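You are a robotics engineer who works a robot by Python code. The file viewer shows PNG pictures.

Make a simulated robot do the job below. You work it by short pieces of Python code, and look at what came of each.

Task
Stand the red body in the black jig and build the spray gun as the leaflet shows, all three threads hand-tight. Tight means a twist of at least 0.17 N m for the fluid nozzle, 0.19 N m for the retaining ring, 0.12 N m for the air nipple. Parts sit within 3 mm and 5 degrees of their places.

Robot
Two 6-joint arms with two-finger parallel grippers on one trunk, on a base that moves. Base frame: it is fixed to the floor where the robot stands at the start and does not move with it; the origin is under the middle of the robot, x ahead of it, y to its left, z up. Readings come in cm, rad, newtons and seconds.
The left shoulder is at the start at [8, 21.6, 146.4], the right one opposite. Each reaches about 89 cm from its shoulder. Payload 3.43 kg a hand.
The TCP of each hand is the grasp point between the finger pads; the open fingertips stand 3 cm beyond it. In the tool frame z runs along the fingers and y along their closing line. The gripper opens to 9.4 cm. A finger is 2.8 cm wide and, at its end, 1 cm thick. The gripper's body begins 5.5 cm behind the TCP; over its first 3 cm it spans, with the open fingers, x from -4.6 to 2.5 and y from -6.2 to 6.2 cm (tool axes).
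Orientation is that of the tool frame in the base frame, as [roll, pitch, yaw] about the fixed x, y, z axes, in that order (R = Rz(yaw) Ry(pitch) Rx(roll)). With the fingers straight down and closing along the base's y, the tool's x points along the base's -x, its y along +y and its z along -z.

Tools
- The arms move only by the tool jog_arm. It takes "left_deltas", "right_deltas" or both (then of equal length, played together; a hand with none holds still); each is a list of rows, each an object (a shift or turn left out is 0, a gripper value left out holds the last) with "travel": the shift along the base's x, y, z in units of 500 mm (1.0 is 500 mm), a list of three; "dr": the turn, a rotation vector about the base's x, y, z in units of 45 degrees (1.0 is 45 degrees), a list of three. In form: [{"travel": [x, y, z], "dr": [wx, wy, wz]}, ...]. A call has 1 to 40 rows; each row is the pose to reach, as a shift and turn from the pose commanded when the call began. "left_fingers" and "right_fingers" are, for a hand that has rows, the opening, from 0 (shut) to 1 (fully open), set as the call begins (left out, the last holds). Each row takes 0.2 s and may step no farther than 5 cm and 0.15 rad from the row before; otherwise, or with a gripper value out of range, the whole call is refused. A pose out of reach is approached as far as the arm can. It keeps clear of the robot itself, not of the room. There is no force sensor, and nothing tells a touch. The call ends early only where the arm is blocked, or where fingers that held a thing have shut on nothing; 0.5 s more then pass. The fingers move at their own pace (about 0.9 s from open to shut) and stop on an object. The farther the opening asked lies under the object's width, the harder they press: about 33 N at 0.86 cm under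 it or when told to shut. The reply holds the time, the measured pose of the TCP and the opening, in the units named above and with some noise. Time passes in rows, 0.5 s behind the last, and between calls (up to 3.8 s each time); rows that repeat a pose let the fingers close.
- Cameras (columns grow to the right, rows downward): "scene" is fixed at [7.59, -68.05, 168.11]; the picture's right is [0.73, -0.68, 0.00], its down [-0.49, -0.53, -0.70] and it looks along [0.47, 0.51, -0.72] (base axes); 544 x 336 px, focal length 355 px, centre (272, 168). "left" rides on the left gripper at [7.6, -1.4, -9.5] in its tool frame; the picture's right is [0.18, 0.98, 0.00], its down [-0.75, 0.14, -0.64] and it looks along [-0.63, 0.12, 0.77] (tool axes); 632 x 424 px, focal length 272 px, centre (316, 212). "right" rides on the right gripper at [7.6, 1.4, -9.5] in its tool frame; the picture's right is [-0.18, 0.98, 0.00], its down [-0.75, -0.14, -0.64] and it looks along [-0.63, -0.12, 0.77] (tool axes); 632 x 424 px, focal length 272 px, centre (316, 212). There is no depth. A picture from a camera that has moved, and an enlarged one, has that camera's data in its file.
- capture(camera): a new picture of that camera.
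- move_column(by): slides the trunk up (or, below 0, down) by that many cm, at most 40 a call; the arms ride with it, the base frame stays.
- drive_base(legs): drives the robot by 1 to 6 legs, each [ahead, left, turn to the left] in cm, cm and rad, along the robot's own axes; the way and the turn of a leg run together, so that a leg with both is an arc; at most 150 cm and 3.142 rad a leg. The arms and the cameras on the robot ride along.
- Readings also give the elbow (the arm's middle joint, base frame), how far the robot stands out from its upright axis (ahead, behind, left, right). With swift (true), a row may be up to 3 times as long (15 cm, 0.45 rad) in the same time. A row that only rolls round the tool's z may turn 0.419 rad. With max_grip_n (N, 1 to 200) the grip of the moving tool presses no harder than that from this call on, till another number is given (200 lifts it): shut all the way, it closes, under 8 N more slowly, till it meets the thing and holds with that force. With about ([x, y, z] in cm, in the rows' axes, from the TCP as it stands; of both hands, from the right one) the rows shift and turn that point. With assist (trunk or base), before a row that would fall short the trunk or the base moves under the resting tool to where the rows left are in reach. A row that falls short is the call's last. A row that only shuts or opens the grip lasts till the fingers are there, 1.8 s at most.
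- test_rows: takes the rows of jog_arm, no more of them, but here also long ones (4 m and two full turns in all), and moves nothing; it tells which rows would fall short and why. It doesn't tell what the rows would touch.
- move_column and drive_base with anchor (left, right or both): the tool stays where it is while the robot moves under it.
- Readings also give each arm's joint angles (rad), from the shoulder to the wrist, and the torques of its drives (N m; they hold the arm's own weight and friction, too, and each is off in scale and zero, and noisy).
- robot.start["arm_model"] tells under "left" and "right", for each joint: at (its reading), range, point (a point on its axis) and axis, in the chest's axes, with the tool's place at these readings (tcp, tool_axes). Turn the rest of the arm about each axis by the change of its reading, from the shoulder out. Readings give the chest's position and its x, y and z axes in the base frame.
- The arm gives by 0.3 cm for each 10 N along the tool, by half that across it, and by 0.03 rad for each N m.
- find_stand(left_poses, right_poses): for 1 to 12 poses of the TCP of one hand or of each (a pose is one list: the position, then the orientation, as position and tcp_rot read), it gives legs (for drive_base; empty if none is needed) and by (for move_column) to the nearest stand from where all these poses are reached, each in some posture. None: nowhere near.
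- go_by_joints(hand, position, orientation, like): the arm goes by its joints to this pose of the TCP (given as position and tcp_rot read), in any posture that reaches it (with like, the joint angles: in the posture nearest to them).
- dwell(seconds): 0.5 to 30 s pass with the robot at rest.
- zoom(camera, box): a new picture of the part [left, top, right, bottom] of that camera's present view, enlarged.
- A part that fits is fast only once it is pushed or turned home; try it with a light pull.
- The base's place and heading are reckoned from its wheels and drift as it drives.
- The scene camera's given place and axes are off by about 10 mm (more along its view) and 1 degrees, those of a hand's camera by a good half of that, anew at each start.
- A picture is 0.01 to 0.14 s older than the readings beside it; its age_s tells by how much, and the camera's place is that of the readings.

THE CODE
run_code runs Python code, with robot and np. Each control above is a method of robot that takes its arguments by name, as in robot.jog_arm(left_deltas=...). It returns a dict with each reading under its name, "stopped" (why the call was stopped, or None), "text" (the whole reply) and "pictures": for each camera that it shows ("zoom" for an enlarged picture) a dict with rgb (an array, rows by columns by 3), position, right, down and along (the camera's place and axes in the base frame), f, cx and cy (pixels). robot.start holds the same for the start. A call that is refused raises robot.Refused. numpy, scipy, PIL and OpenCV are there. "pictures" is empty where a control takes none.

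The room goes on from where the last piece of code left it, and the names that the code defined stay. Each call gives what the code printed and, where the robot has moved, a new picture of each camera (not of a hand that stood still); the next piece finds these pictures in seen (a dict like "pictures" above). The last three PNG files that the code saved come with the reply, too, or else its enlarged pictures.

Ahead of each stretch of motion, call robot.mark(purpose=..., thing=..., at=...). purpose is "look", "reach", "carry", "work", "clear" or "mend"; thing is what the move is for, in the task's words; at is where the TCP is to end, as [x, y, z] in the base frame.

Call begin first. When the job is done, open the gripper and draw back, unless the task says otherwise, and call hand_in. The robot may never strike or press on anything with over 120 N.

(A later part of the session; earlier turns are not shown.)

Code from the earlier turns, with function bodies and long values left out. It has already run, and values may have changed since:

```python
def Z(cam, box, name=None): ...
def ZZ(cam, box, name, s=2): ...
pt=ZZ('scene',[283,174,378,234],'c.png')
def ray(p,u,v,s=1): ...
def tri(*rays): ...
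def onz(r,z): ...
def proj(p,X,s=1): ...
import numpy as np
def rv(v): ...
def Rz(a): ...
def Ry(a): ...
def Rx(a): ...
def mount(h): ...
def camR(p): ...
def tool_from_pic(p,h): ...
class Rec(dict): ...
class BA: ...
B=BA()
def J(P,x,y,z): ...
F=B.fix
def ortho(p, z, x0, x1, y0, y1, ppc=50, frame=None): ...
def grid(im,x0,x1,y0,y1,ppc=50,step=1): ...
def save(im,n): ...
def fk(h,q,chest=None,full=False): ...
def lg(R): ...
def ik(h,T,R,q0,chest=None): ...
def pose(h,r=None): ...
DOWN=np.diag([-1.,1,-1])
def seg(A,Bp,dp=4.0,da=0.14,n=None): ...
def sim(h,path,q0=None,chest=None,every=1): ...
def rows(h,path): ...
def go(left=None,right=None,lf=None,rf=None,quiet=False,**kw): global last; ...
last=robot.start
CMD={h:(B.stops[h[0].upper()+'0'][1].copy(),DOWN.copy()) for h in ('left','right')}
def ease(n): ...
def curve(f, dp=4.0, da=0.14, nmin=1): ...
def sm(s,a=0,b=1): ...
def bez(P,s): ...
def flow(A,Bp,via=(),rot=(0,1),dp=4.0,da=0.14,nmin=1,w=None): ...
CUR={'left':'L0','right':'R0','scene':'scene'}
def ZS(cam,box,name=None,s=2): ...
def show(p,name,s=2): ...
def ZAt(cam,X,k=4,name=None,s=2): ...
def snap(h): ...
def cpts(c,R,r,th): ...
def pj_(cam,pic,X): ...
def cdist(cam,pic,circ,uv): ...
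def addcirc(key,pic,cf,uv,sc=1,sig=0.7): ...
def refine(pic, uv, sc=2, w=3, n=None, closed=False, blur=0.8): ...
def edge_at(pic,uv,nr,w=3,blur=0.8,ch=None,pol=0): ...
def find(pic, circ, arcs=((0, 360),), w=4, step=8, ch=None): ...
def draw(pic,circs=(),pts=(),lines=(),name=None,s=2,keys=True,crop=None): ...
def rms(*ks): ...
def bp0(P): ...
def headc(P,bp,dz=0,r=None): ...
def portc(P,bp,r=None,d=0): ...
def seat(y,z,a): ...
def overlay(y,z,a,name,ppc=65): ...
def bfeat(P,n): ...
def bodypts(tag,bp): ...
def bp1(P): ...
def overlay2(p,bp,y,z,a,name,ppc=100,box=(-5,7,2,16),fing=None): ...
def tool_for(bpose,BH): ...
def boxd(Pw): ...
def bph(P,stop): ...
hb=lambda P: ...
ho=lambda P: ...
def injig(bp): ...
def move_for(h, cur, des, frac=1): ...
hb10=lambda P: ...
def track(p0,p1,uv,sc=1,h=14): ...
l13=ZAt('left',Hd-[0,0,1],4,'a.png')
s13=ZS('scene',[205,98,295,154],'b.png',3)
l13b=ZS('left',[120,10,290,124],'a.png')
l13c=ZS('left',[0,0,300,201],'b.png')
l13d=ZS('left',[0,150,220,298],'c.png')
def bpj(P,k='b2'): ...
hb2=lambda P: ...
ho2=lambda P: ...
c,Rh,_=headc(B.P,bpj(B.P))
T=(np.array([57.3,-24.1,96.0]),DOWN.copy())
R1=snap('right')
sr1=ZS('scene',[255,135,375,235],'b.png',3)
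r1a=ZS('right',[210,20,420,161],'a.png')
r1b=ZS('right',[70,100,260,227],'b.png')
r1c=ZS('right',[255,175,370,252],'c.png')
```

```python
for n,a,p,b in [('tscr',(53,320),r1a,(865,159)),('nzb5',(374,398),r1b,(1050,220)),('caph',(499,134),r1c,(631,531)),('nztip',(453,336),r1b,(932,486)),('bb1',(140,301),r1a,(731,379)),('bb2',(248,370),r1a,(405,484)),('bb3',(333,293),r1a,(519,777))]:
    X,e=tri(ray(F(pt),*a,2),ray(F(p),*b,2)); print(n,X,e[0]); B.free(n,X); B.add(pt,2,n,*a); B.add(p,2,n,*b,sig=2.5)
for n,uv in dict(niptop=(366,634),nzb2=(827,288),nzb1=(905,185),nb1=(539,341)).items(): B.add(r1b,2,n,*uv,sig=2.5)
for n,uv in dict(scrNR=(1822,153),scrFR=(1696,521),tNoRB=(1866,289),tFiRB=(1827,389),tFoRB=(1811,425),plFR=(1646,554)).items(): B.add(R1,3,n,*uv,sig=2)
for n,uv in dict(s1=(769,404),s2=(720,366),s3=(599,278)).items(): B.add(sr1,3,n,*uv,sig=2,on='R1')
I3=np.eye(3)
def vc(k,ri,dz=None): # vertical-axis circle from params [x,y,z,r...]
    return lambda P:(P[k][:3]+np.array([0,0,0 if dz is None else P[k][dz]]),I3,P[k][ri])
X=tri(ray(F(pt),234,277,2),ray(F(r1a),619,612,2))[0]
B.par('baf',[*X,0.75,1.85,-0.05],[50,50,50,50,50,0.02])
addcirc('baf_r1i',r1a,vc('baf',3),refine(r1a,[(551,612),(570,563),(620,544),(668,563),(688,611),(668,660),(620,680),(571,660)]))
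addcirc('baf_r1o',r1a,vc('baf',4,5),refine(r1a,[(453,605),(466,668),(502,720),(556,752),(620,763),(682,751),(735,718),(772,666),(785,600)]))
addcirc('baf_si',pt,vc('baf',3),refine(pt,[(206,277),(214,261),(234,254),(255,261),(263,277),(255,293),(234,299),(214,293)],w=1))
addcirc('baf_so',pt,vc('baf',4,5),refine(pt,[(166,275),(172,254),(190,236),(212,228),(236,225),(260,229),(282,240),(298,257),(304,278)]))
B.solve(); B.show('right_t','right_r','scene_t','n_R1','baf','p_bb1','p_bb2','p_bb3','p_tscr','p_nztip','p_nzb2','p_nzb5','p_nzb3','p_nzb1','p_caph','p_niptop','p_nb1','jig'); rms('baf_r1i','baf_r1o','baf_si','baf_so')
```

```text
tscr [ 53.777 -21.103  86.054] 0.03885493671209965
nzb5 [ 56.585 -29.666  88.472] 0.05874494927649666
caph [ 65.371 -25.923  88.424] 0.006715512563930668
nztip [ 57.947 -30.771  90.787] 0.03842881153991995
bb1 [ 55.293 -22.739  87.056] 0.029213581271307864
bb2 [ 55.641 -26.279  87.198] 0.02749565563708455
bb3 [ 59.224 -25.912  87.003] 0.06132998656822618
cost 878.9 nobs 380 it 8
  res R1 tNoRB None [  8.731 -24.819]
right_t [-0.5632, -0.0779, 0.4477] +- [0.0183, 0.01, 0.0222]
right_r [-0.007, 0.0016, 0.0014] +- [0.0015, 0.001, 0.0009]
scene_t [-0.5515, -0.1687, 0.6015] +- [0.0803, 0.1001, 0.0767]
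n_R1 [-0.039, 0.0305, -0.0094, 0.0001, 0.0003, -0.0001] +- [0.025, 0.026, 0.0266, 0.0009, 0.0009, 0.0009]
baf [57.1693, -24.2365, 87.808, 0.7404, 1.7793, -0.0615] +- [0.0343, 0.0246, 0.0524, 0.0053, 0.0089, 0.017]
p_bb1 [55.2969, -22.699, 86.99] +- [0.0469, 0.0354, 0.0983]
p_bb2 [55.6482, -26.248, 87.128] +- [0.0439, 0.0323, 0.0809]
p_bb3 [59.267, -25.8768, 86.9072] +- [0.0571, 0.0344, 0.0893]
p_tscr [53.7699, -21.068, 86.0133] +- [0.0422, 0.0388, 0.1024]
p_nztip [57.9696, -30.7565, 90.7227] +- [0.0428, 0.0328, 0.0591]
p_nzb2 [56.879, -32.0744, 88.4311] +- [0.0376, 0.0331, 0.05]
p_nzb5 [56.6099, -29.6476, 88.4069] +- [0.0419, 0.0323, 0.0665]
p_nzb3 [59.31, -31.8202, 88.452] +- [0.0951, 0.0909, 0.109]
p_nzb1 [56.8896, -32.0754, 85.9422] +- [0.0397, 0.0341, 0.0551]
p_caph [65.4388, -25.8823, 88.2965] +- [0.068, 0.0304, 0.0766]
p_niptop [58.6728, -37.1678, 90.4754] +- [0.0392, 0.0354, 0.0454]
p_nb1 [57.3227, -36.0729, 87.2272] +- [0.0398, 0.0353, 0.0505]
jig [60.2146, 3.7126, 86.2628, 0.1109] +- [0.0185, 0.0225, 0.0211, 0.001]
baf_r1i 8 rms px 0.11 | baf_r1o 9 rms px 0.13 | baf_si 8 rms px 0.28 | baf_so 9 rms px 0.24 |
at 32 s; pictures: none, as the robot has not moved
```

```python
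for o in B.obs:
    if o['pic'] is R1 and o['name']=='tNoRB': o['name']='tNiRB'
B.solve()
c=B.P['baf'][:3]
G=(np.array([c[0]-0.06,c[1]+0.02,90.15]),DOWN.copy())
robot.mark(purpose='reach',thing='teal baffle',at=G[0].tolist())
go(right=flow(CMD['right'],G,dp=1.8),rf=4.6)
R2=snap('right'); r2=ZS('right',[220,110,410,237])
addcirc('baf_r2i',r2,vc('baf',3),find(r2,vc('baf',3)(B.P),w=3,step=20))
addcirc('baf_r2o',r2,vc('baf',4,5),find(r2,vc('baf',4,5)(B.P),[(10,170)],w=6,step=15))
B.solve(); t,R=B.tool(B.P,'R2'); print('baffle in tool',R.T@(B.P['baf'][:3]-t)); B.show('n_R2'); rms('baf_r2i','baf_r2o')
draw(r2,name='a.png');
```

```text
cost 182.4 nobs 380 it 6
right t=33.2 [ 56.95 -24.34  90.  ] dp [-0.171 -0.124 -0.15 ] dr [0.0006, -0.0, -0.0006] w 4.59 q [0.056, 0.398, 0.0, 1.168, 0.0, -1.566, -0.056] tq [0.3, 15.58, 0.32, 6.31, 0.18, 0.12, 0.05] chest 146.38
R2 est-cmd [-0.091 -0.112 -0.138] [-0.0004, -0.0003, -0.0006] | [[-0.01, -0.05, -0.16], [-0.17, -0.12, -0.15], [-0.09, -0.22, -0.06]]
cost 201.5 nobs 380 it 11
baffle in tool [-0.175  0.112  2.232]
n_R2 [-0.0105, -0.0099, 0.0112, -0.0002, -0.0002, -0.0] +- [0.0233, 0.0212, 0.0275, 0.001, 0.001, 0.001]
baf_r2i 18 rms px 1.01 | baf_r2o 12 rms px 0.44 |
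at 33 s; pictures: scene, right, a.png
```

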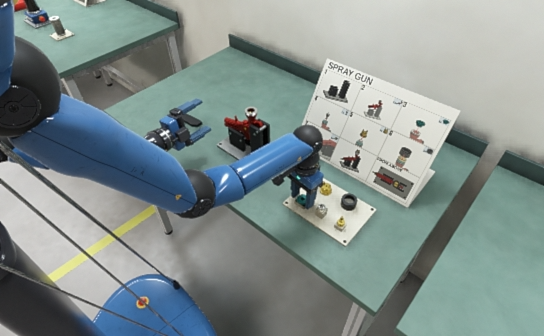

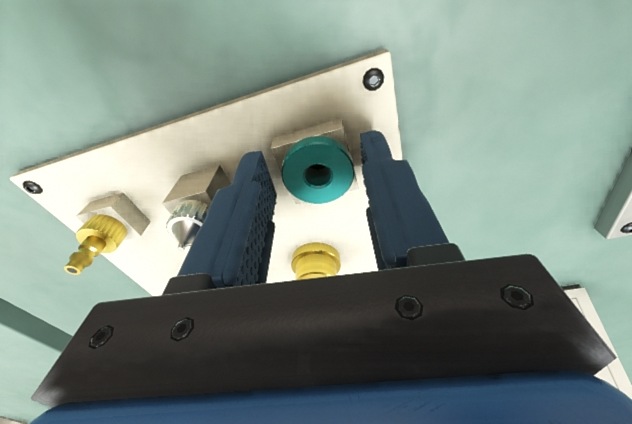

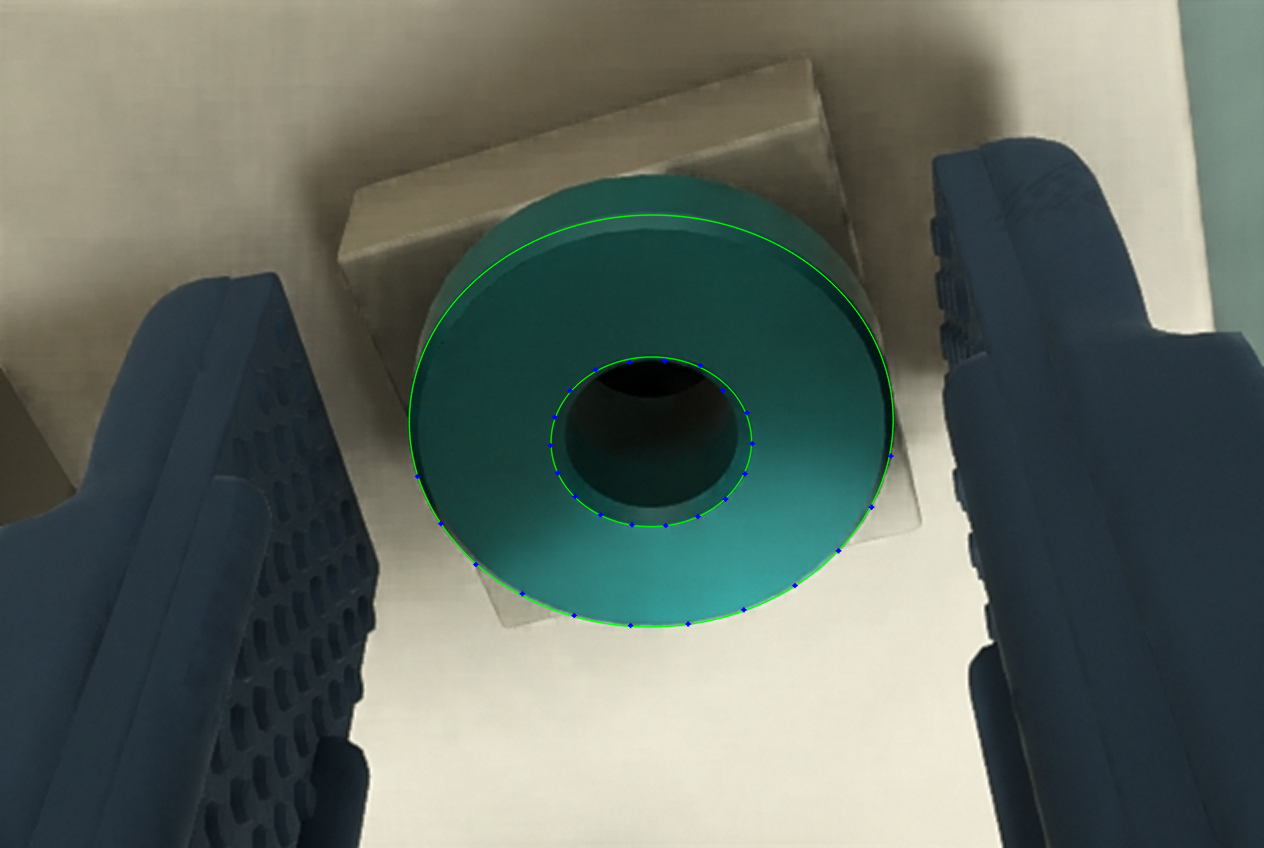

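```python
G=(G[0]+[0.15,0.1,0.1],G[1])
Hc=headc(B.P,bpj(B.P))[0]
Hov=(Hc+[0,0,4.9],DOWN.copy())
def carry(G,Hov,lift=2.2,over=2.5,dp=4.0,w=None):
    p=[(G[0]+[0,0,z],G[1]) for z in (0.3*lift,lift)]
    A=p[-1]; zt=Hov[0][2]+over
    q=flow(A,Hov,via=[np.r_[A[0][:2],max(A[0][2]+4,zt-4)],np.r_[(A[0]*0.5+Hov[0]*0.5)[:2],zt+1],np.r_[Hov[0][:2],zt]],dp=dp,w=w)
    return p+q
p=carry(G,Hov); sim('right',p,every=2)
go(right=[G],rf=0,max_grip_n=25)
if 3.2<last['right_grip_width']<3.8:
    robot.mark(purpose='carry',thing='teal baffle',at=(Hc+[0,0,3.1]).tolist())
    go(right=p)
    R3=snap('right'); r3=ZS('right',[220,90,410,217],'a.png'); l3=ZAt('left',Hc+[0,0,1],4,'b.png'); s3=ZAt('scene',Hc+[0,0,4],5,'c.png')
```

```text
0 [ 57.3 -24.1  90.9] [ 0.05  0.4   0.    1.19  0.   -1.59 -0.05] err 0.000 mg 0.42 elb [ 25. -23. 115.] wr [ 57. -24. 111.]
2 [ 57.3 -24.1  94. ] [ 0.05  0.4   0.    1.29  0.   -1.69 -0.05] err 0.000 mg 0.32 elb [ 25. -23. 114.] wr [ 57. -24. 115.]
4 [ 57.5 -22.2 100.7] [ 0.01  0.42  0.    1.46  0.   -1.88 -0.01] err 0.000 mg 0.12 elb [ 26. -22. 115.] wr [ 58. -22. 121.]
6 [ 58.2 -16.9 106.3] [-0.09  0.49  0.    1.53  0.   -2.02  0.09] err 0.000 mg -0.02 elb [ 28. -20. 116.] wr [ 58. -17. 127.]
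8 [ 59.   -9.9 109.3] [-0.23  0.57  0.    1.49  0.   -2.07  0.23] err 0.000 mg -0.06 elb [ 30. -17. 118.] wr [ 59. -10. 130.]
10 [ 60.   -2.3 110.1] [-0.36  0.67  0.    1.35  0.   -2.02  0.36] err 0.000 mg -0.01 elb [ 32. -13. 120.] wr [ 60.  -2. 131.]
12 [ 60.5   1.8 108.4] [-0.42  0.71  0.    1.21  0.   -1.92  0.42] err 0.000 mg 0.08 elb [ 32. -11. 121.] wr [ 60.   2. 129.]
right t=34.3 [ 57.35 -24.35  90.21] dp [ 0.079 -0.234 -0.04 ] dr [0.0006, -0.0, -0.0006] w 3.48 q [0.056, 0.405, 0.0, 1.162, 0.0, -1.567, -0.056] tq [0.84, 14.69, 0.49, 6.7, 0.15, -0.14, -0.02] chest 146.38
right t=36.3 [ 58.53 -17.4  105.9 ] dp [ -1.97  -19.153  -2.498] dr [0.0036, -0.005, 0.0006] w 3.48 q [-0.084, 0.49, 0.0, 1.524, 0.002, -2.011, 0.084] tq [0.61, 16.59, 0.25, 6.86, 0.21, 0.15, -0.04] chest 146.38
R3 est-cmd [ -2.044 -19.135  -2.476] [0.0021, -0.0052, 0.0006] | [[-2.07, -19.08, -2.47], [-1.97, -19.15, -2.5], [-2.14, -19.2, -2.44]]
at 36 s; pictures: scene, right, a.png, b.png, c.png
```

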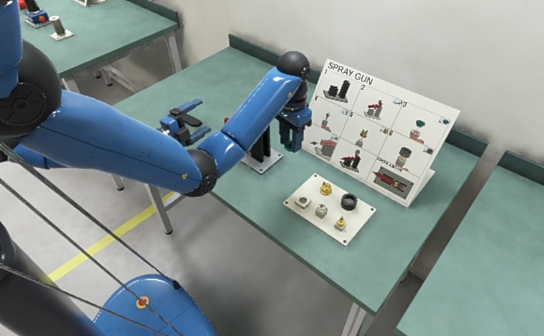

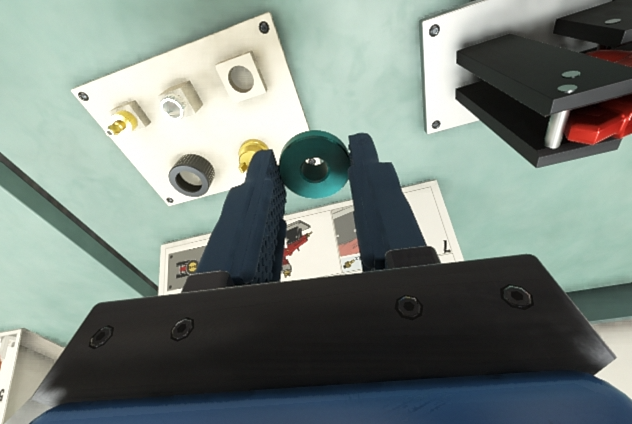

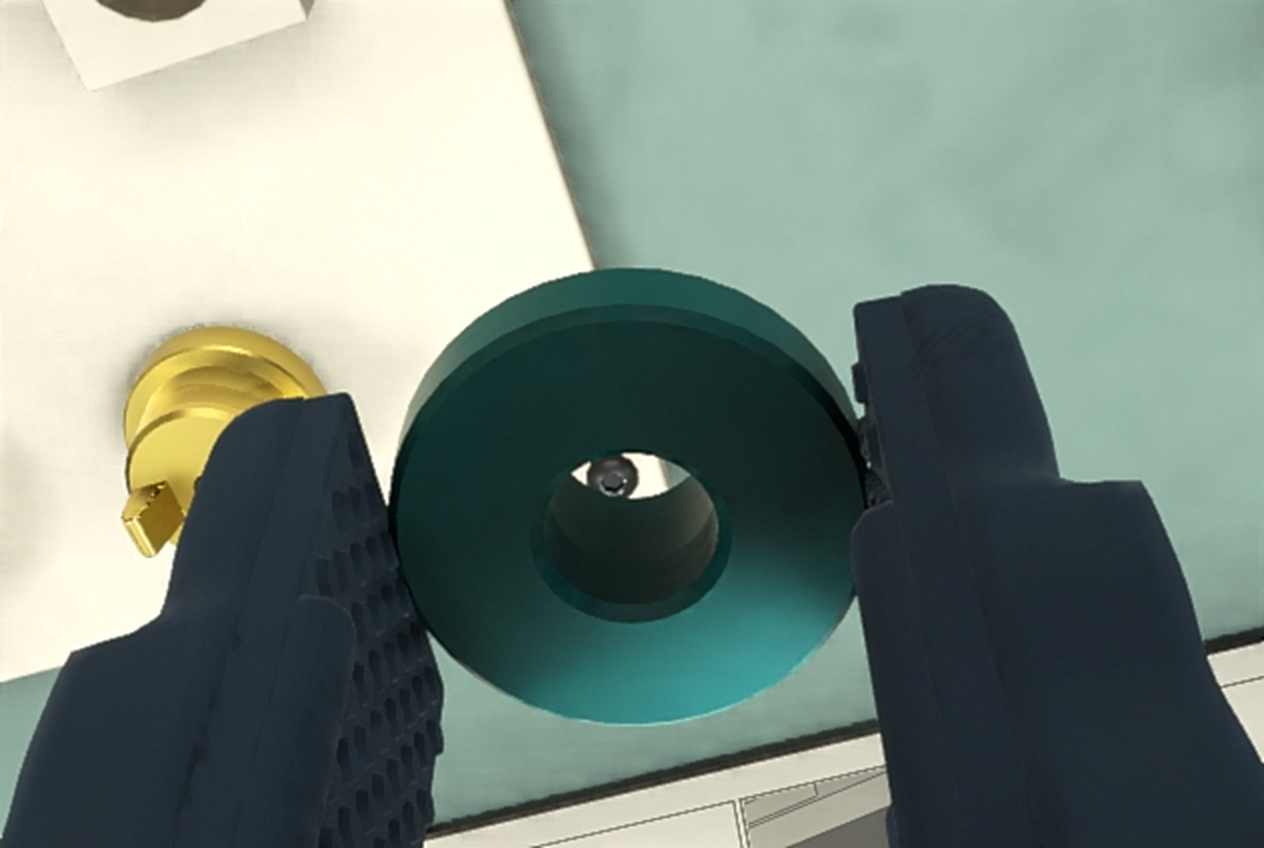

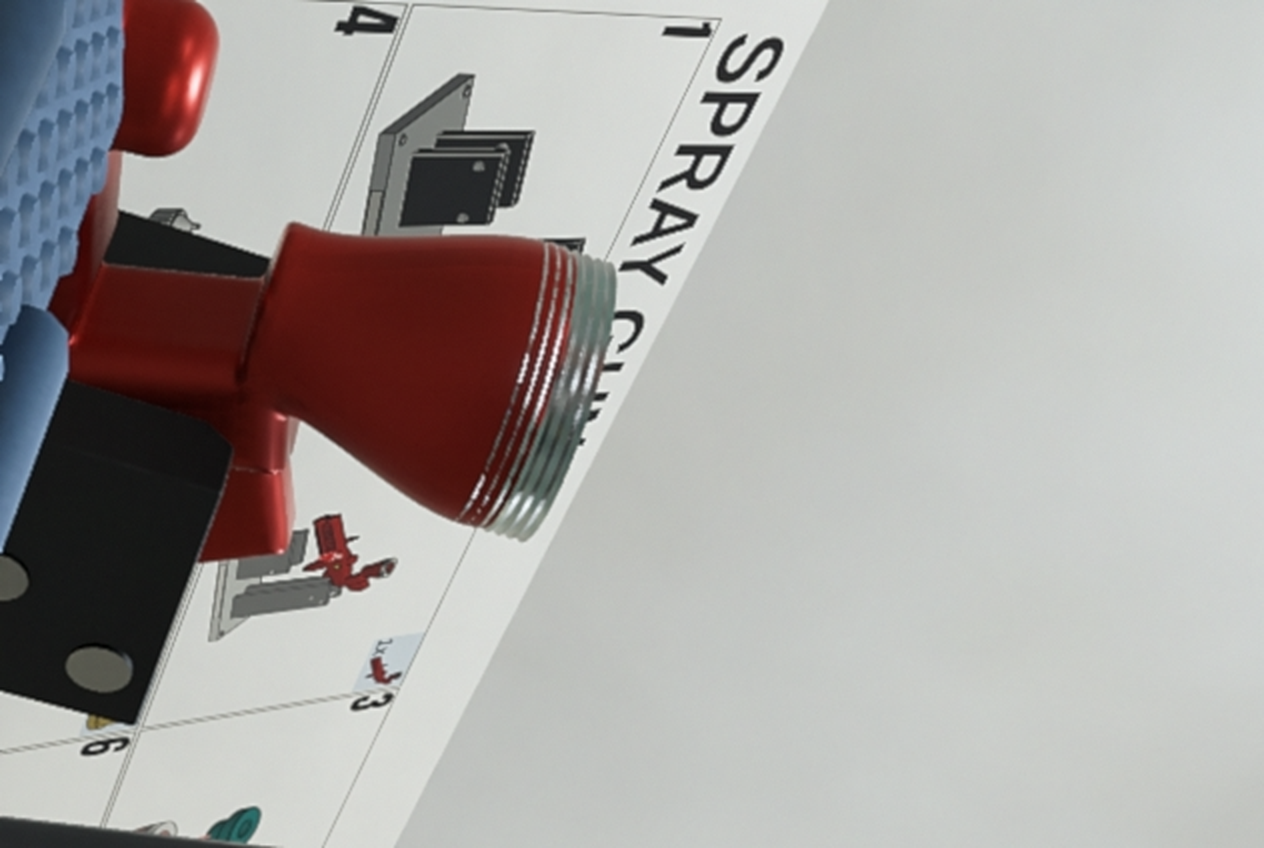

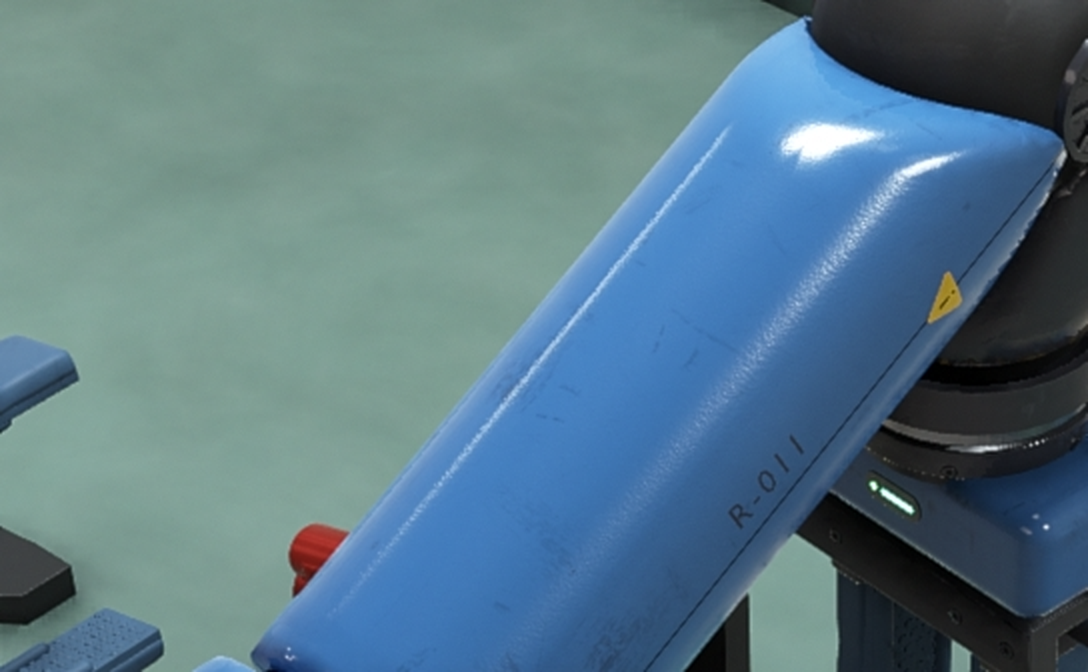

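```python
print(last['text']); print([np.round(x[0],2).tolist() for x in p[5:8]])
r3b=ZS('right',[70,60,280,215],'a.png'); r3c=ZS('right',[402,10,632,175],'b.png')
for z in (106,108,110,111,112,113): 
    print(z,[round(ik('right',np.r_[Hc[:2],z],DOWN,last['right_joint angles'],[0.06,-0.1,146.38+dz])[2],3) for dz in (-4,0,2,4.4)])
```

```text
clock: 36.3
left_position: [47.15, 11.32, 101.74]
left_tcp_rot: [1.576, 0.213, 1.681]
left_grip_width: 8.47
left_joint angles: [-0.581, -0.326, 0.0, 1.728, -1.765, -0.705, 0.469]
left_joint torques: [-0.51, 4.4, -0.69, 8.78, -0.78, -0.04, 0.0]
left_elbow: [1.28, 25.67, 111.07]
right_position: [58.53, -17.4, 105.9]
right_tcp_rot: [3.138, 0.005, -3.141]
right_grip_width: 3.48
right_joint angles: [-0.084, 0.49, 0.0, 1.524, 0.002, -2.011, 0.084]
right_joint torques: [0.61, 16.59, 0.25, 6.86, 0.21, 0.15, -0.04]
right_elbow: [28.4, -19.81, 116.03]
right hand out of reach, approached as far as the arm can: row 8 (row 8: joint 5 at its end (1 is at the shoulder); short by 4.1 cm and 0.0 rad)
right joints allow a turn about the tool's z of: [2.793, -2.967]
trunk travel left (down, up): [-79.5, 4.5]
robot x, y, heading: [0.0, -0.21, 0.004]
stands out: [63.1, 33.2, 33.0, 30.5]
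chest position: [-0.09, -0.19, 146.38]
chest axes: [[1.0, -0.0001, -0.0001], [0.0001, 1.0, 0.0004], [0.0001, -0.0004, 1.0]]
[[57.8, -19.89, 103.78], [58.17, -16.94, 106.26], [58.59, -13.56, 108.09]]
106 [np.float64(0.04), np.float64(0.143), np.float64(0.198), np.float64(0.268)]
108 [np.float64(-0.009), np.float64(0.091), np.float64(0.143), np.float64(0.21)]
110 [np.float64(-0.056), np.float64(0.04), np.float64(0.091), np.float64(0.154)]
111 [np.float64(-0.078), np.float64(0.015), np.float64(0.065), np.float64(0.127)]
112 [np.float64(-0.101), np.float64(-0.009), np.float64(0.04), np.float64(0.101)]
113 [np.float64(-0.123), np.float64(-0.032), np.float64(0.015), np.float64(0.075)]
at 36 s; pictures: a.png, b.png
```

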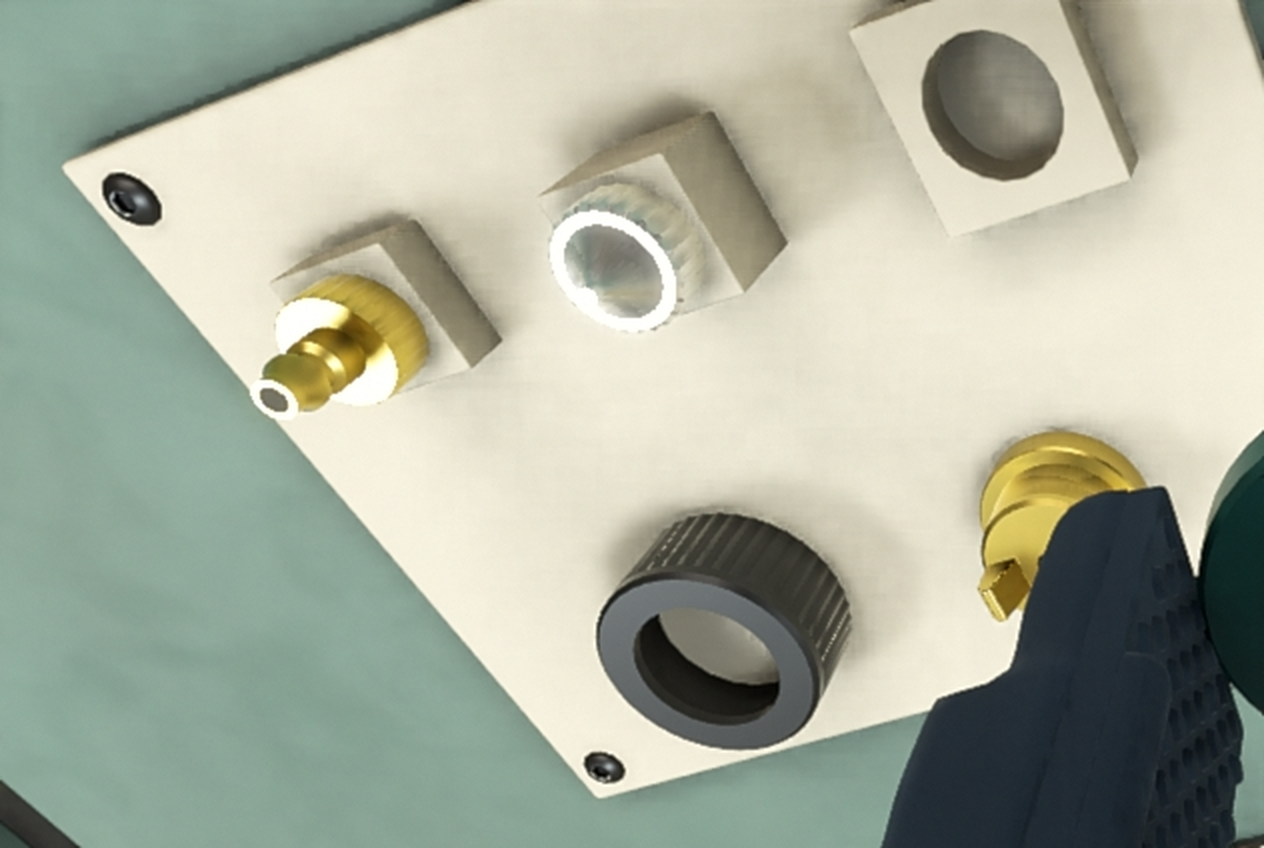

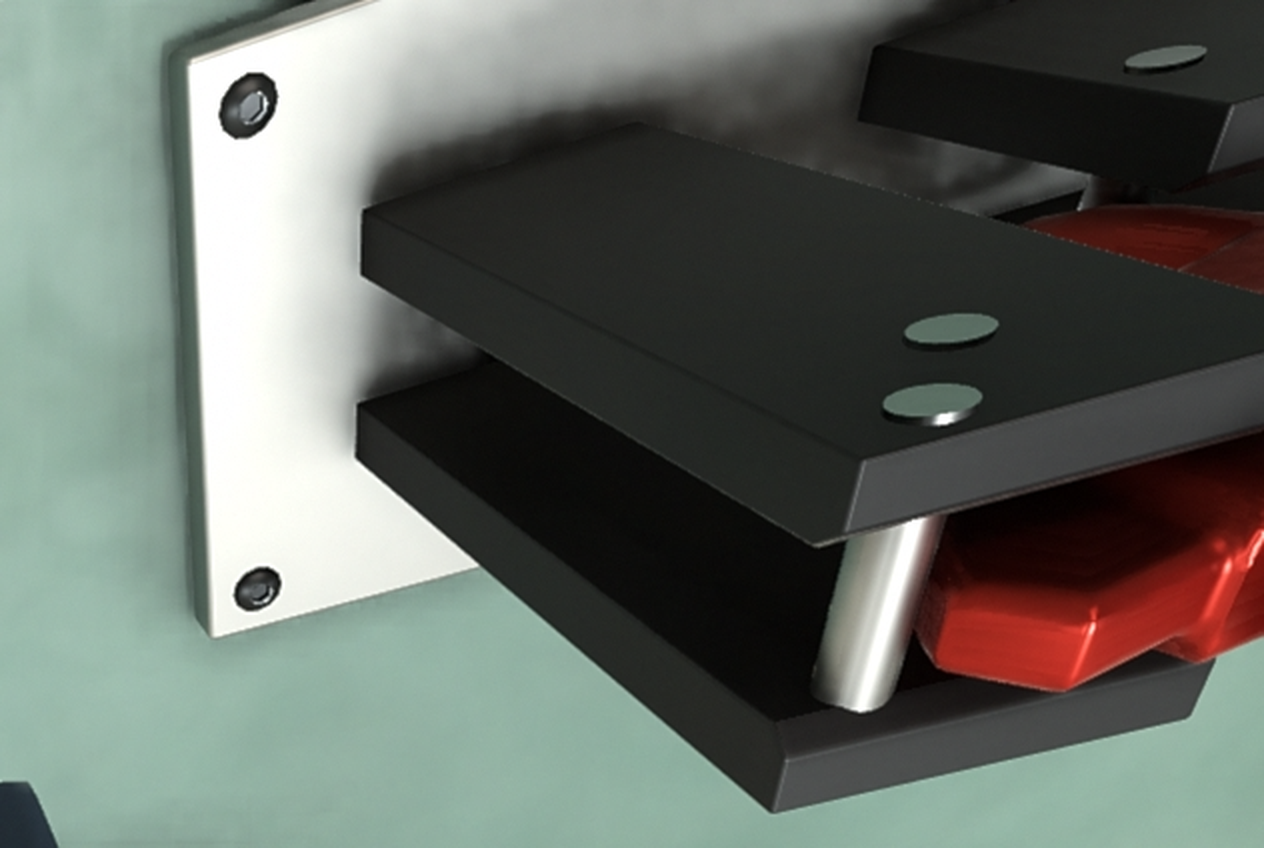

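```python
for n,uv in dict(scrNR=(250,106),scrFR=(259,589),tNoRB=(361,210),tNiRB=(360,274),tFiRB=(356,404),tFoRB=(355,455),tNoRT=(862,461),tFoRT=(773,813),tFoLT=(1190,717),pin2N=(951,329),pin3N=(932,401),pin1N=(1165,57),sNoRT=(1231,104),sNoRB=(874,46)).items(): B.add(r3c,2,n,*uv,sig=2.5)
for n,uv in dict(niptop=(274,399),nzb2=(540,196),nzb5=(662,153),nb1=(379,243),bb2=(851,32),bb3=(951,237)).items(): B.add(r3b,2,n,*uv,sig=2.5)
X=tri(ray(F(pt),757,282,2),ray(F(r3b),707,665,2))[0]
B.par('ring',[*X,1.5,2.25,-0.08],[50,50,50,50,50,0.03])
addcirc('ring_r3i',r3b,vc('ring',3),refine(r3b,[(634,650),(643,622),(690,607),(745,622),(775,660),(779,690),(760,717),(722,725),(670,708),(643,680)],w=2))
addcirc('ring_r3o',r3b,vc('ring',4,5),refine(r3b,[(597,635),(604,668),(630,705),(672,735),(720,749),(770,746),(805,722),(820,690)]))
addcirc('ring_si',pt,vc('ring',3),refine(pt,[(698,278),(712,249),(752,236),(797,251),(817,287),(801,316),(762,328),(718,312)],w=2))
addcirc('ring_so',pt,vc('ring',4,5),refine(pt,[(668,268),(680,243),(706,224),(750,215),(795,224),(828,248),(846,280)]))
B.solve(); B.show('right_t','right_r','n_R3','ring','jig','pins')
def check(h,path,chest=None):
    q=np.array(last[h+'_joint angles']); mm=9;ee=0
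    for T,R in path:
        q,e,m=ik(h,T,R,q,chest); mm=min(mm,m); ee=max(ee,e)
    return mm,ee,q
def sgo(left=None,right=None,**kw):
    for h,p in (('left',left),('right',right)):
        if p:
            mm,ee,q=check(h,p); assert mm>0.012 and ee<1e-3,(h,mm,ee)
    return go(left=left,right=right,**kw)
t,R=B.tool(B.P,'R3'); CMD['right']=(t,R)
Hc=headc(B.P,bpj(B.P))[0]; Hov=(Hc+[0,0,4.85],DOWN.copy())
p=flow(CMD['right'],Hov,via=[[62.5,-11,107.3],[61.5,-3,109.0]],dp=3.2)
sgo(right=p)
R4=snap('right'); L14=snap('left'); r4=ZS('right',[220,90,410,217],'a.png'); l14=ZAt('left',Hc+[0,0,0],4,'b.png'); s4=ZAt('scene',Hc+[0,0,4],5,'c.png')
```

```text
cost 223.3 nobs 420 it 5
right_t [-0.5685, -0.0676, 0.4514] +- [0.0167, 0.009, 0.0207]
right_r [-0.0073, 0.0005, 0.0019] +- [0.0011, 0.0009, 0.0007]
n_R3 [0.0345, 0.0131, 0.0258, 0.0002, 0.0002, -0.0008] +- [0.0216, 0.0234, 0.0211, 0.0008, 0.0009, 0.0008]
ring [66.3703, -33.8091, 88.5445, 1.4935, 2.2748, -0.0981] +- [0.0336, 0.0249, 0.0388, 0.009, 0.0136, 0.0217]
jig [60.2122, 3.6912, 86.2673, 0.111] +- [0.017, 0.0204, 0.0206, 0.001]
pins [6.163, 5.2331, 1.3337, 4.8368, -5.2677, 11.119, -6.4777, 12.7367] +- [0.0214, 0.019, 0.0194, 0.0139, 0.0381, 0.0501, 0.0282, 0.0285]
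Traceback (most recent call last):
  File "code40", line 24, in <module>
    sgo(right=p)
    ~~~^^^^^^^^^
  File "code40", line 19, in sgo
    mm,ee,q=check(h,p); assert mm>0.012 and ee<1e-3,(h,mm,ee)
                               ^^^^^^^^^^^^^^^^^^^^
AssertionError: ('right', np.float64(0.007959358146006013), np.float64(7.275623010165716e-06))
at 36 s; pictures: none, as the robot has not moved
```

```python
p=flow(CMD['right'],Hov,via=[[63.0,-11,106.8],[61.5,-3,109.0]],dp=3.2)
print(check('right',p)); go(right=p)
R4=snap('right'); L14=snap('left'); r4=ZS('right',[220,90,410,217],'a.png'); l14=ZAt('left',Hc+[0,0,0],4,'b.png'); s4=ZAt('scene',Hc+[0,0,4],5,'c.png')
```

```text
(np.float64(0.011548543262031696), np.float64(7.982360821203706e-06), array([-0.42 ,  0.714,  0.   ,  1.207,  0.   , -1.921,  0.42 ]))
right t=38.2 [ 60.6    2.04 108.39] dp [0.104 0.291 0.04 ] dr [-0.0016, -0.001, 0.0006] w 3.48 q [-0.424, 0.714, 0.0, 1.206, -0.003, -1.92, 0.422] tq [0.08, 19.83, 0.27, 7.18, 0.25, 0.06, 0.06] chest 146.34
R4 est-cmd [ 0.06   0.36  -0.031] [-0.0027, -0.0018, 0.0005] | [[0.01, 0.4, -0.09], [0.1, 0.29, 0.04], [0.07, 0.41, -0.05]]
L14 est-cmd [-0.042  0.137 -0.054] [0.0018, 0.0023, -0.0036] | [[-0.04, 0.17, -0.05], [-0.05, 0.11, -0.09], [-0.02, 0.12, 0.01]]
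at 38 s; pictures: scene, right, a.png, b.png, c.png
```

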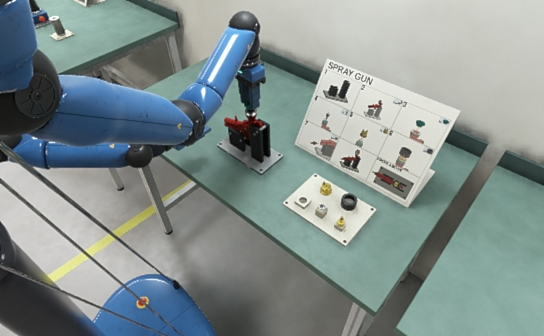

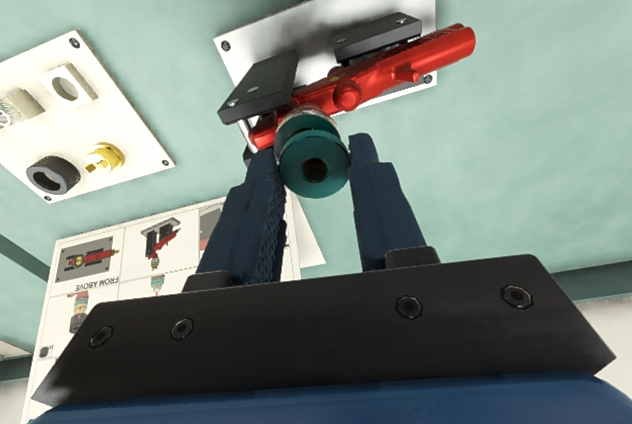

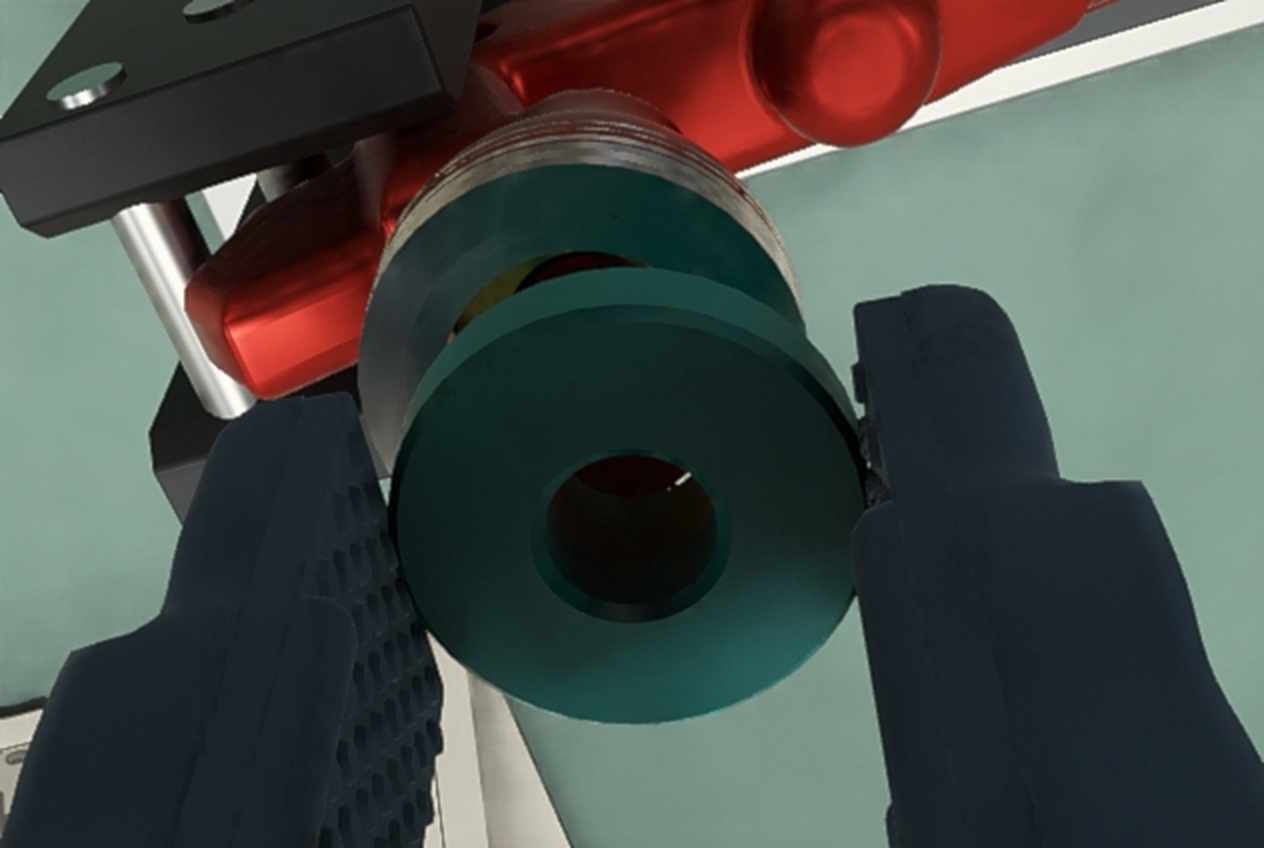

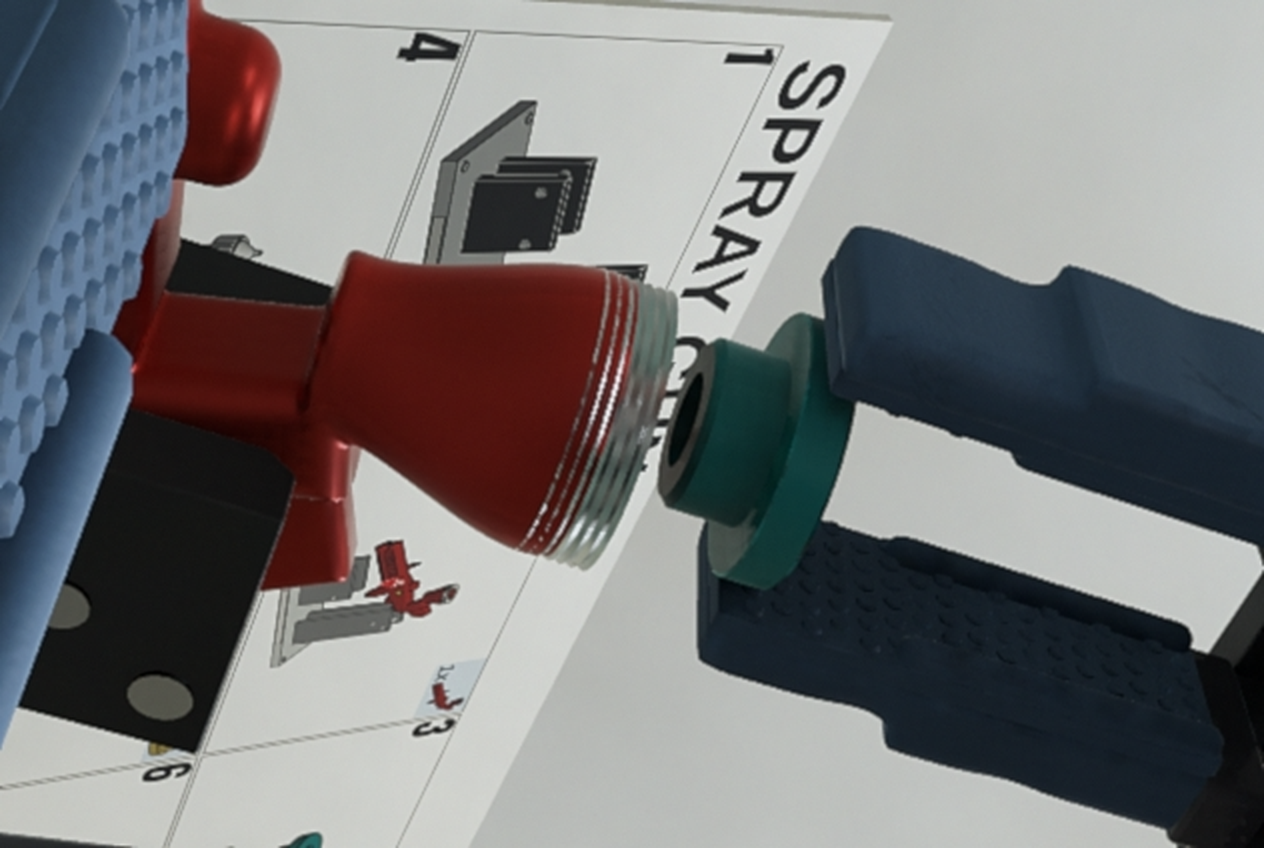

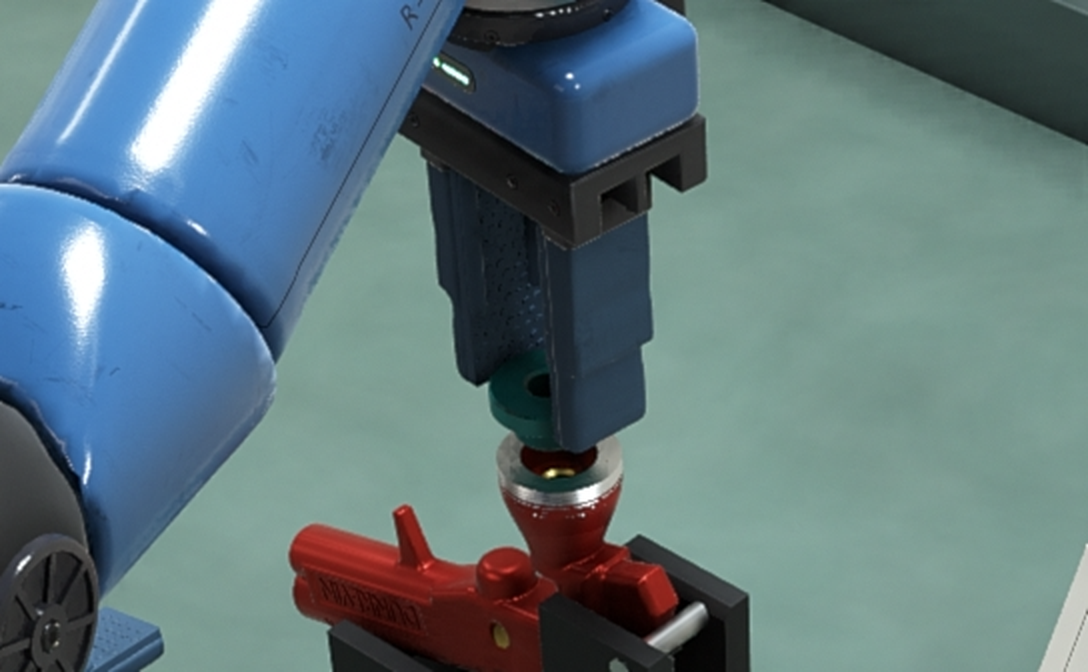

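```python
def held(k,stop,d,r):
    # circle of a held part: params [x,y,z,tilt_x,tilt_y] in tool frame, d along its axis toward the finger tips
    def f(P):
        t,R=B.tool(P,stop); a=P[k]; Q=rv([a[3],a[4],0]); dd=d(P) if callable(d) else d; rr=r(P) if callable(r) else r
        return t+R@(a[:3]+Q[:,2]*dd),R@Q,rr
    return f
g=lambda k,i:(lambda P:P[k][i])
B.par('hbaf',[0,0,2.4,0,0],[0.2,0.03,0.1,0.005,0.02]); B.par('gbaf',[1.8,0.63,0.8,1.08])
addcirc('hb_r4i',r4,held('hbaf','R4',0,g('baf',3)),refine(r4,[(531,535),(542,575),(575,608),(630,622),(685,608),(720,575),(732,535)],w=2))
addcirc('hb_r4o',r4,held('hbaf','R4',0.06,g('baf',4)),refine(r4,[(450,648),(490,685),(555,714),(635,724),(715,711),(780,678),(830,632),(858,580)],w=3))
addcirc('hb_l14i',l14,held('hbaf','R4',g('gbaf',0),g('gbaf',1)),[(701,373),(704,385),(700,410),(691,438),(680,458),(672,462),(670,448),(674,422),(683,396),(693,378)],2,1)
addcirc('hb_l14f',l14,held('hbaf','R4',g('gbaf',2),g('baf',4)),refine(l14,[(768,348),(780,328),(795,315),(806,325),(808,360),(799,410),(782,465),(760,520),(738,560),(718,577),(708,560),(708,530)],w=2))
addcirc('h_r4',r4,ho2,find(r4,ho2(B.P),[(185,335)],w=5,step=10))
B.add(l14,2,'pin3N',160,696,sig=1.5); B.add(l14,2,'tNoRT',194,753,sig=2); B.add(r4,2,'pin3N',86,81,sig=2.5);B.add(r4,2,'tNoLT',413,7,sig=3)
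for n,uv in dict(s1=(553,208),s2=(512,183),s3=(415,122)).items(): B.add(s4,2,n,*uv,sig=2,on='R4')
B.solve(); B.show('hbaf','gbaf','n_R4','n_L14','b2'); rms('hb_r4i','hb_r4o','hb_l14i','hb_l14f','h_r4')
Hc,Rh,_=headc(B.P,bpj(B.P)); c,Rp,_=held('hbaf','R4',g('gbaf',0),1)(B.P); print(Hc,Rh[:,2],'spigot-head',c-Hc,'axis',Rp[:,2])
draw(r4,name='a.png'); draw(l14,circs=[ho2(B.P)],name='b.png',crop=(400,200,1000,700));
```

```text
cost 261.0 nobs 434 it 11
hbaf [0.0161, -0.0018, 2.4851, -0.001, -0.0002] +- [0.0359, 0.0098, 0.0497, 0.0036, 0.0053]
gbaf [1.6181, 0.6344, 0.6325, 1.08] +- [0.0634, 0.023, 0.0646, 50.0]
n_R4 [0.0452, -0.003, -0.0282, 0.0001, -0.0007, 0.0004] +- [0.0202, 0.0182, 0.0263, 0.0009, 0.0009, 0.001]
n_L14 [0.0223, 0.0294, 0.0423, -0.0005, -0.0003, 0.0005] +- [0.0302, 0.0282, 0.0247, 0.0009, 0.001, 0.0009]
b2 [0.0002, 10.333, 5.7293, 0.0127, 0.0009, 0.0037] +- [0.0835, 0.0293, 0.0309, 0.0037, 0.0059, 0.0077]
hb_r4i 7 rms px 0.38 | hb_r4o 8 rms px 0.67 | hb_l14i 10 rms px 0.70 | hb_l14f 12 rms px 0.48 | h_r4 15 rms px 0.20 | 
[ 60.481   1.725 103.507] [0.001 0.001 1.   ] spigot-head [0.115 0.37  0.68 ] axis [ 0.003 -0.002 -1.   ]
at 38 s; pictures: a.png, b.png
```

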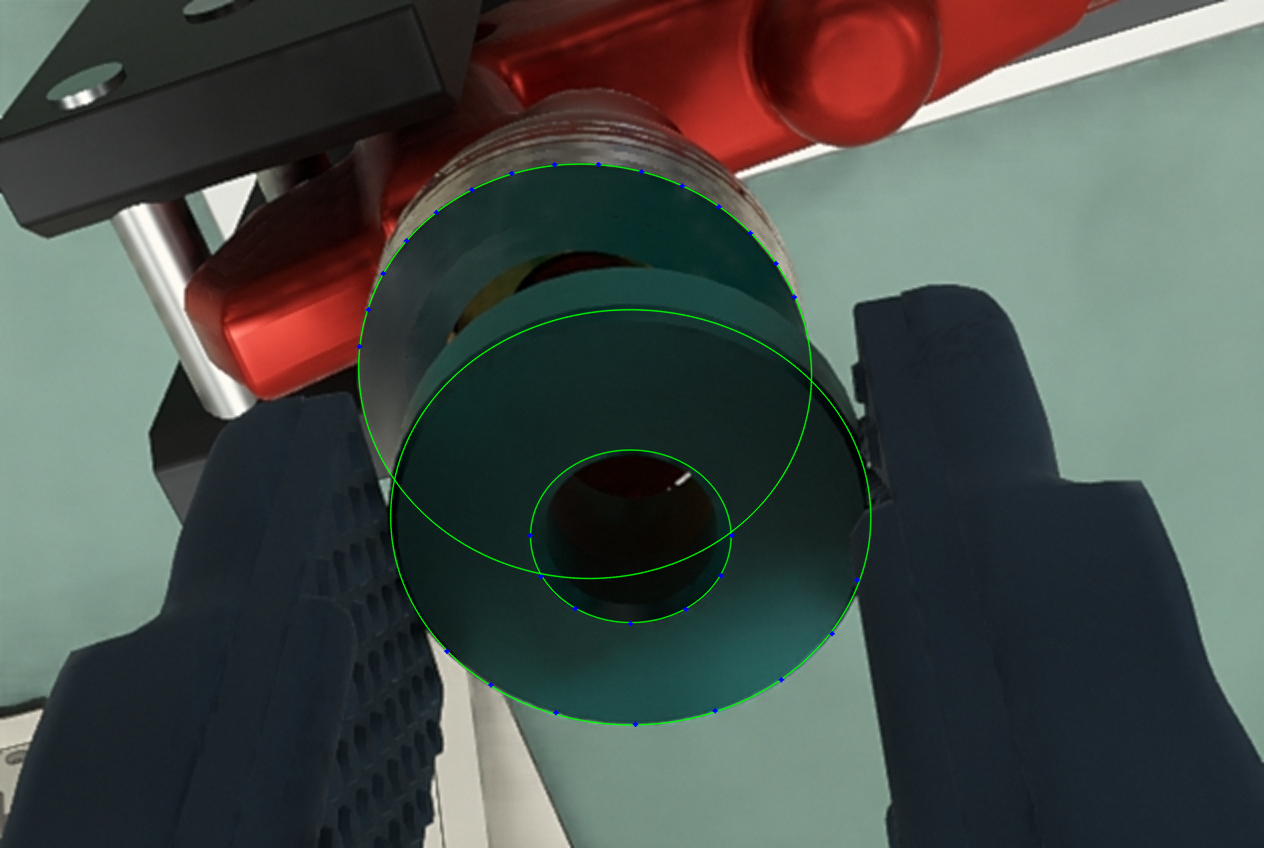

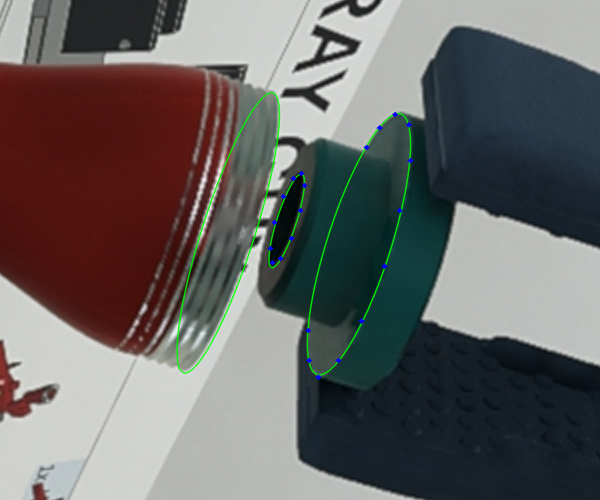

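```python
def vcheck(k,d,tag,arcs=((185,335),),hz=0,refc=None,solve=True):
    # new stops for both hands; ties them to the head by rim (right cam) and pin (left cam)
    global rz,lz
    snap('right'); snap('left'); rs=CUR['right']
    rz=ZS('right',[220,90,410,217]); lz=ZS('left',LBOX)
    for n,uv in (('pin3N',(160,696)),):
        q=track(l14,lz,uv,2,20); B.add(lz,2,n,*q,sig=1.5)
    refc=refc or ho2
    if arcs: addcirc('h_'+rs,rz,refc,find(rz,refc(B.P),arcs,w=5,step=10))
    B.solve(iters=5)
    Hc,Rh,_=headc(B.P,bpj(B.P)); c,Rp,_=held(k,rs,d,1)(B.P); print(tag,c-Hc,'axis',Rp[:,2]); 
    if arcs: rms('h_'+rs)
    return c-Hc
k=l14['f']/272; LBOX=[316-l14['cx']/k,212-l14['cy']/k,316+(632-l14['cx'])/k,212+(424-l14['cy'])/k]; print(LBOX)
A=CMD['right']; T=(A[0]+[-0.08,-0.3,-0.5],rv([0.002,0.002,0])@A[1])
sgo(right=[(A[0]+[-0.06,-0.22,-0.2],T[1]),T])
e=vcheck('hbaf',g('gbaf',0),'spigot-head')
rs=CUR['right']
save(np.hstack([draw(rz,crop=(300,50,1000,750)),draw(lz,circs=[ho2(B.P),held('hbaf',rs,g('gbaf',2),g('baf',4))(B.P)],crop=(400,100,1000,800))]),'a.png')
```

```text
[216.0, 164.0, 374.0, 270.0]
right t=39.0 [ 60.58   1.73 107.73] dp [ 0.164  0.281 -0.12 ] dr [-0.0014, -0.005, 0.0006] w 3.48 q [-0.419, 0.702, 0.0, 1.215, -0.002, -1.913, 0.419] tq [0.4, 20.02, 0.37, 6.6, 0.13, 0.1, -0.05] chest 146.41
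R5 est-cmd [ 0.07   0.233 -0.034] [-0.0023, -0.0062, -0.0004] | [[-0.02, 0.18, -0.02], [0.16, 0.28, -0.12], [0.06, 0.25, 0.11]]
L15 est-cmd [-0.046  0.084 -0.037] [0.002, 0.0023, -0.0037] | [[-0.04, 0.14, -0.04], [-0.05, 0.08, -0.09], [-0.04, -0.02, 0.08]]
cost 262.1 nobs 436 it 4
spigot-head [-0.011 -0.021  0.203] axis [ 0.004  0.001 -1.   ]
h_R5 15 rms px 0.18 |
at 39 s; pictures: scene, right, a.png
```

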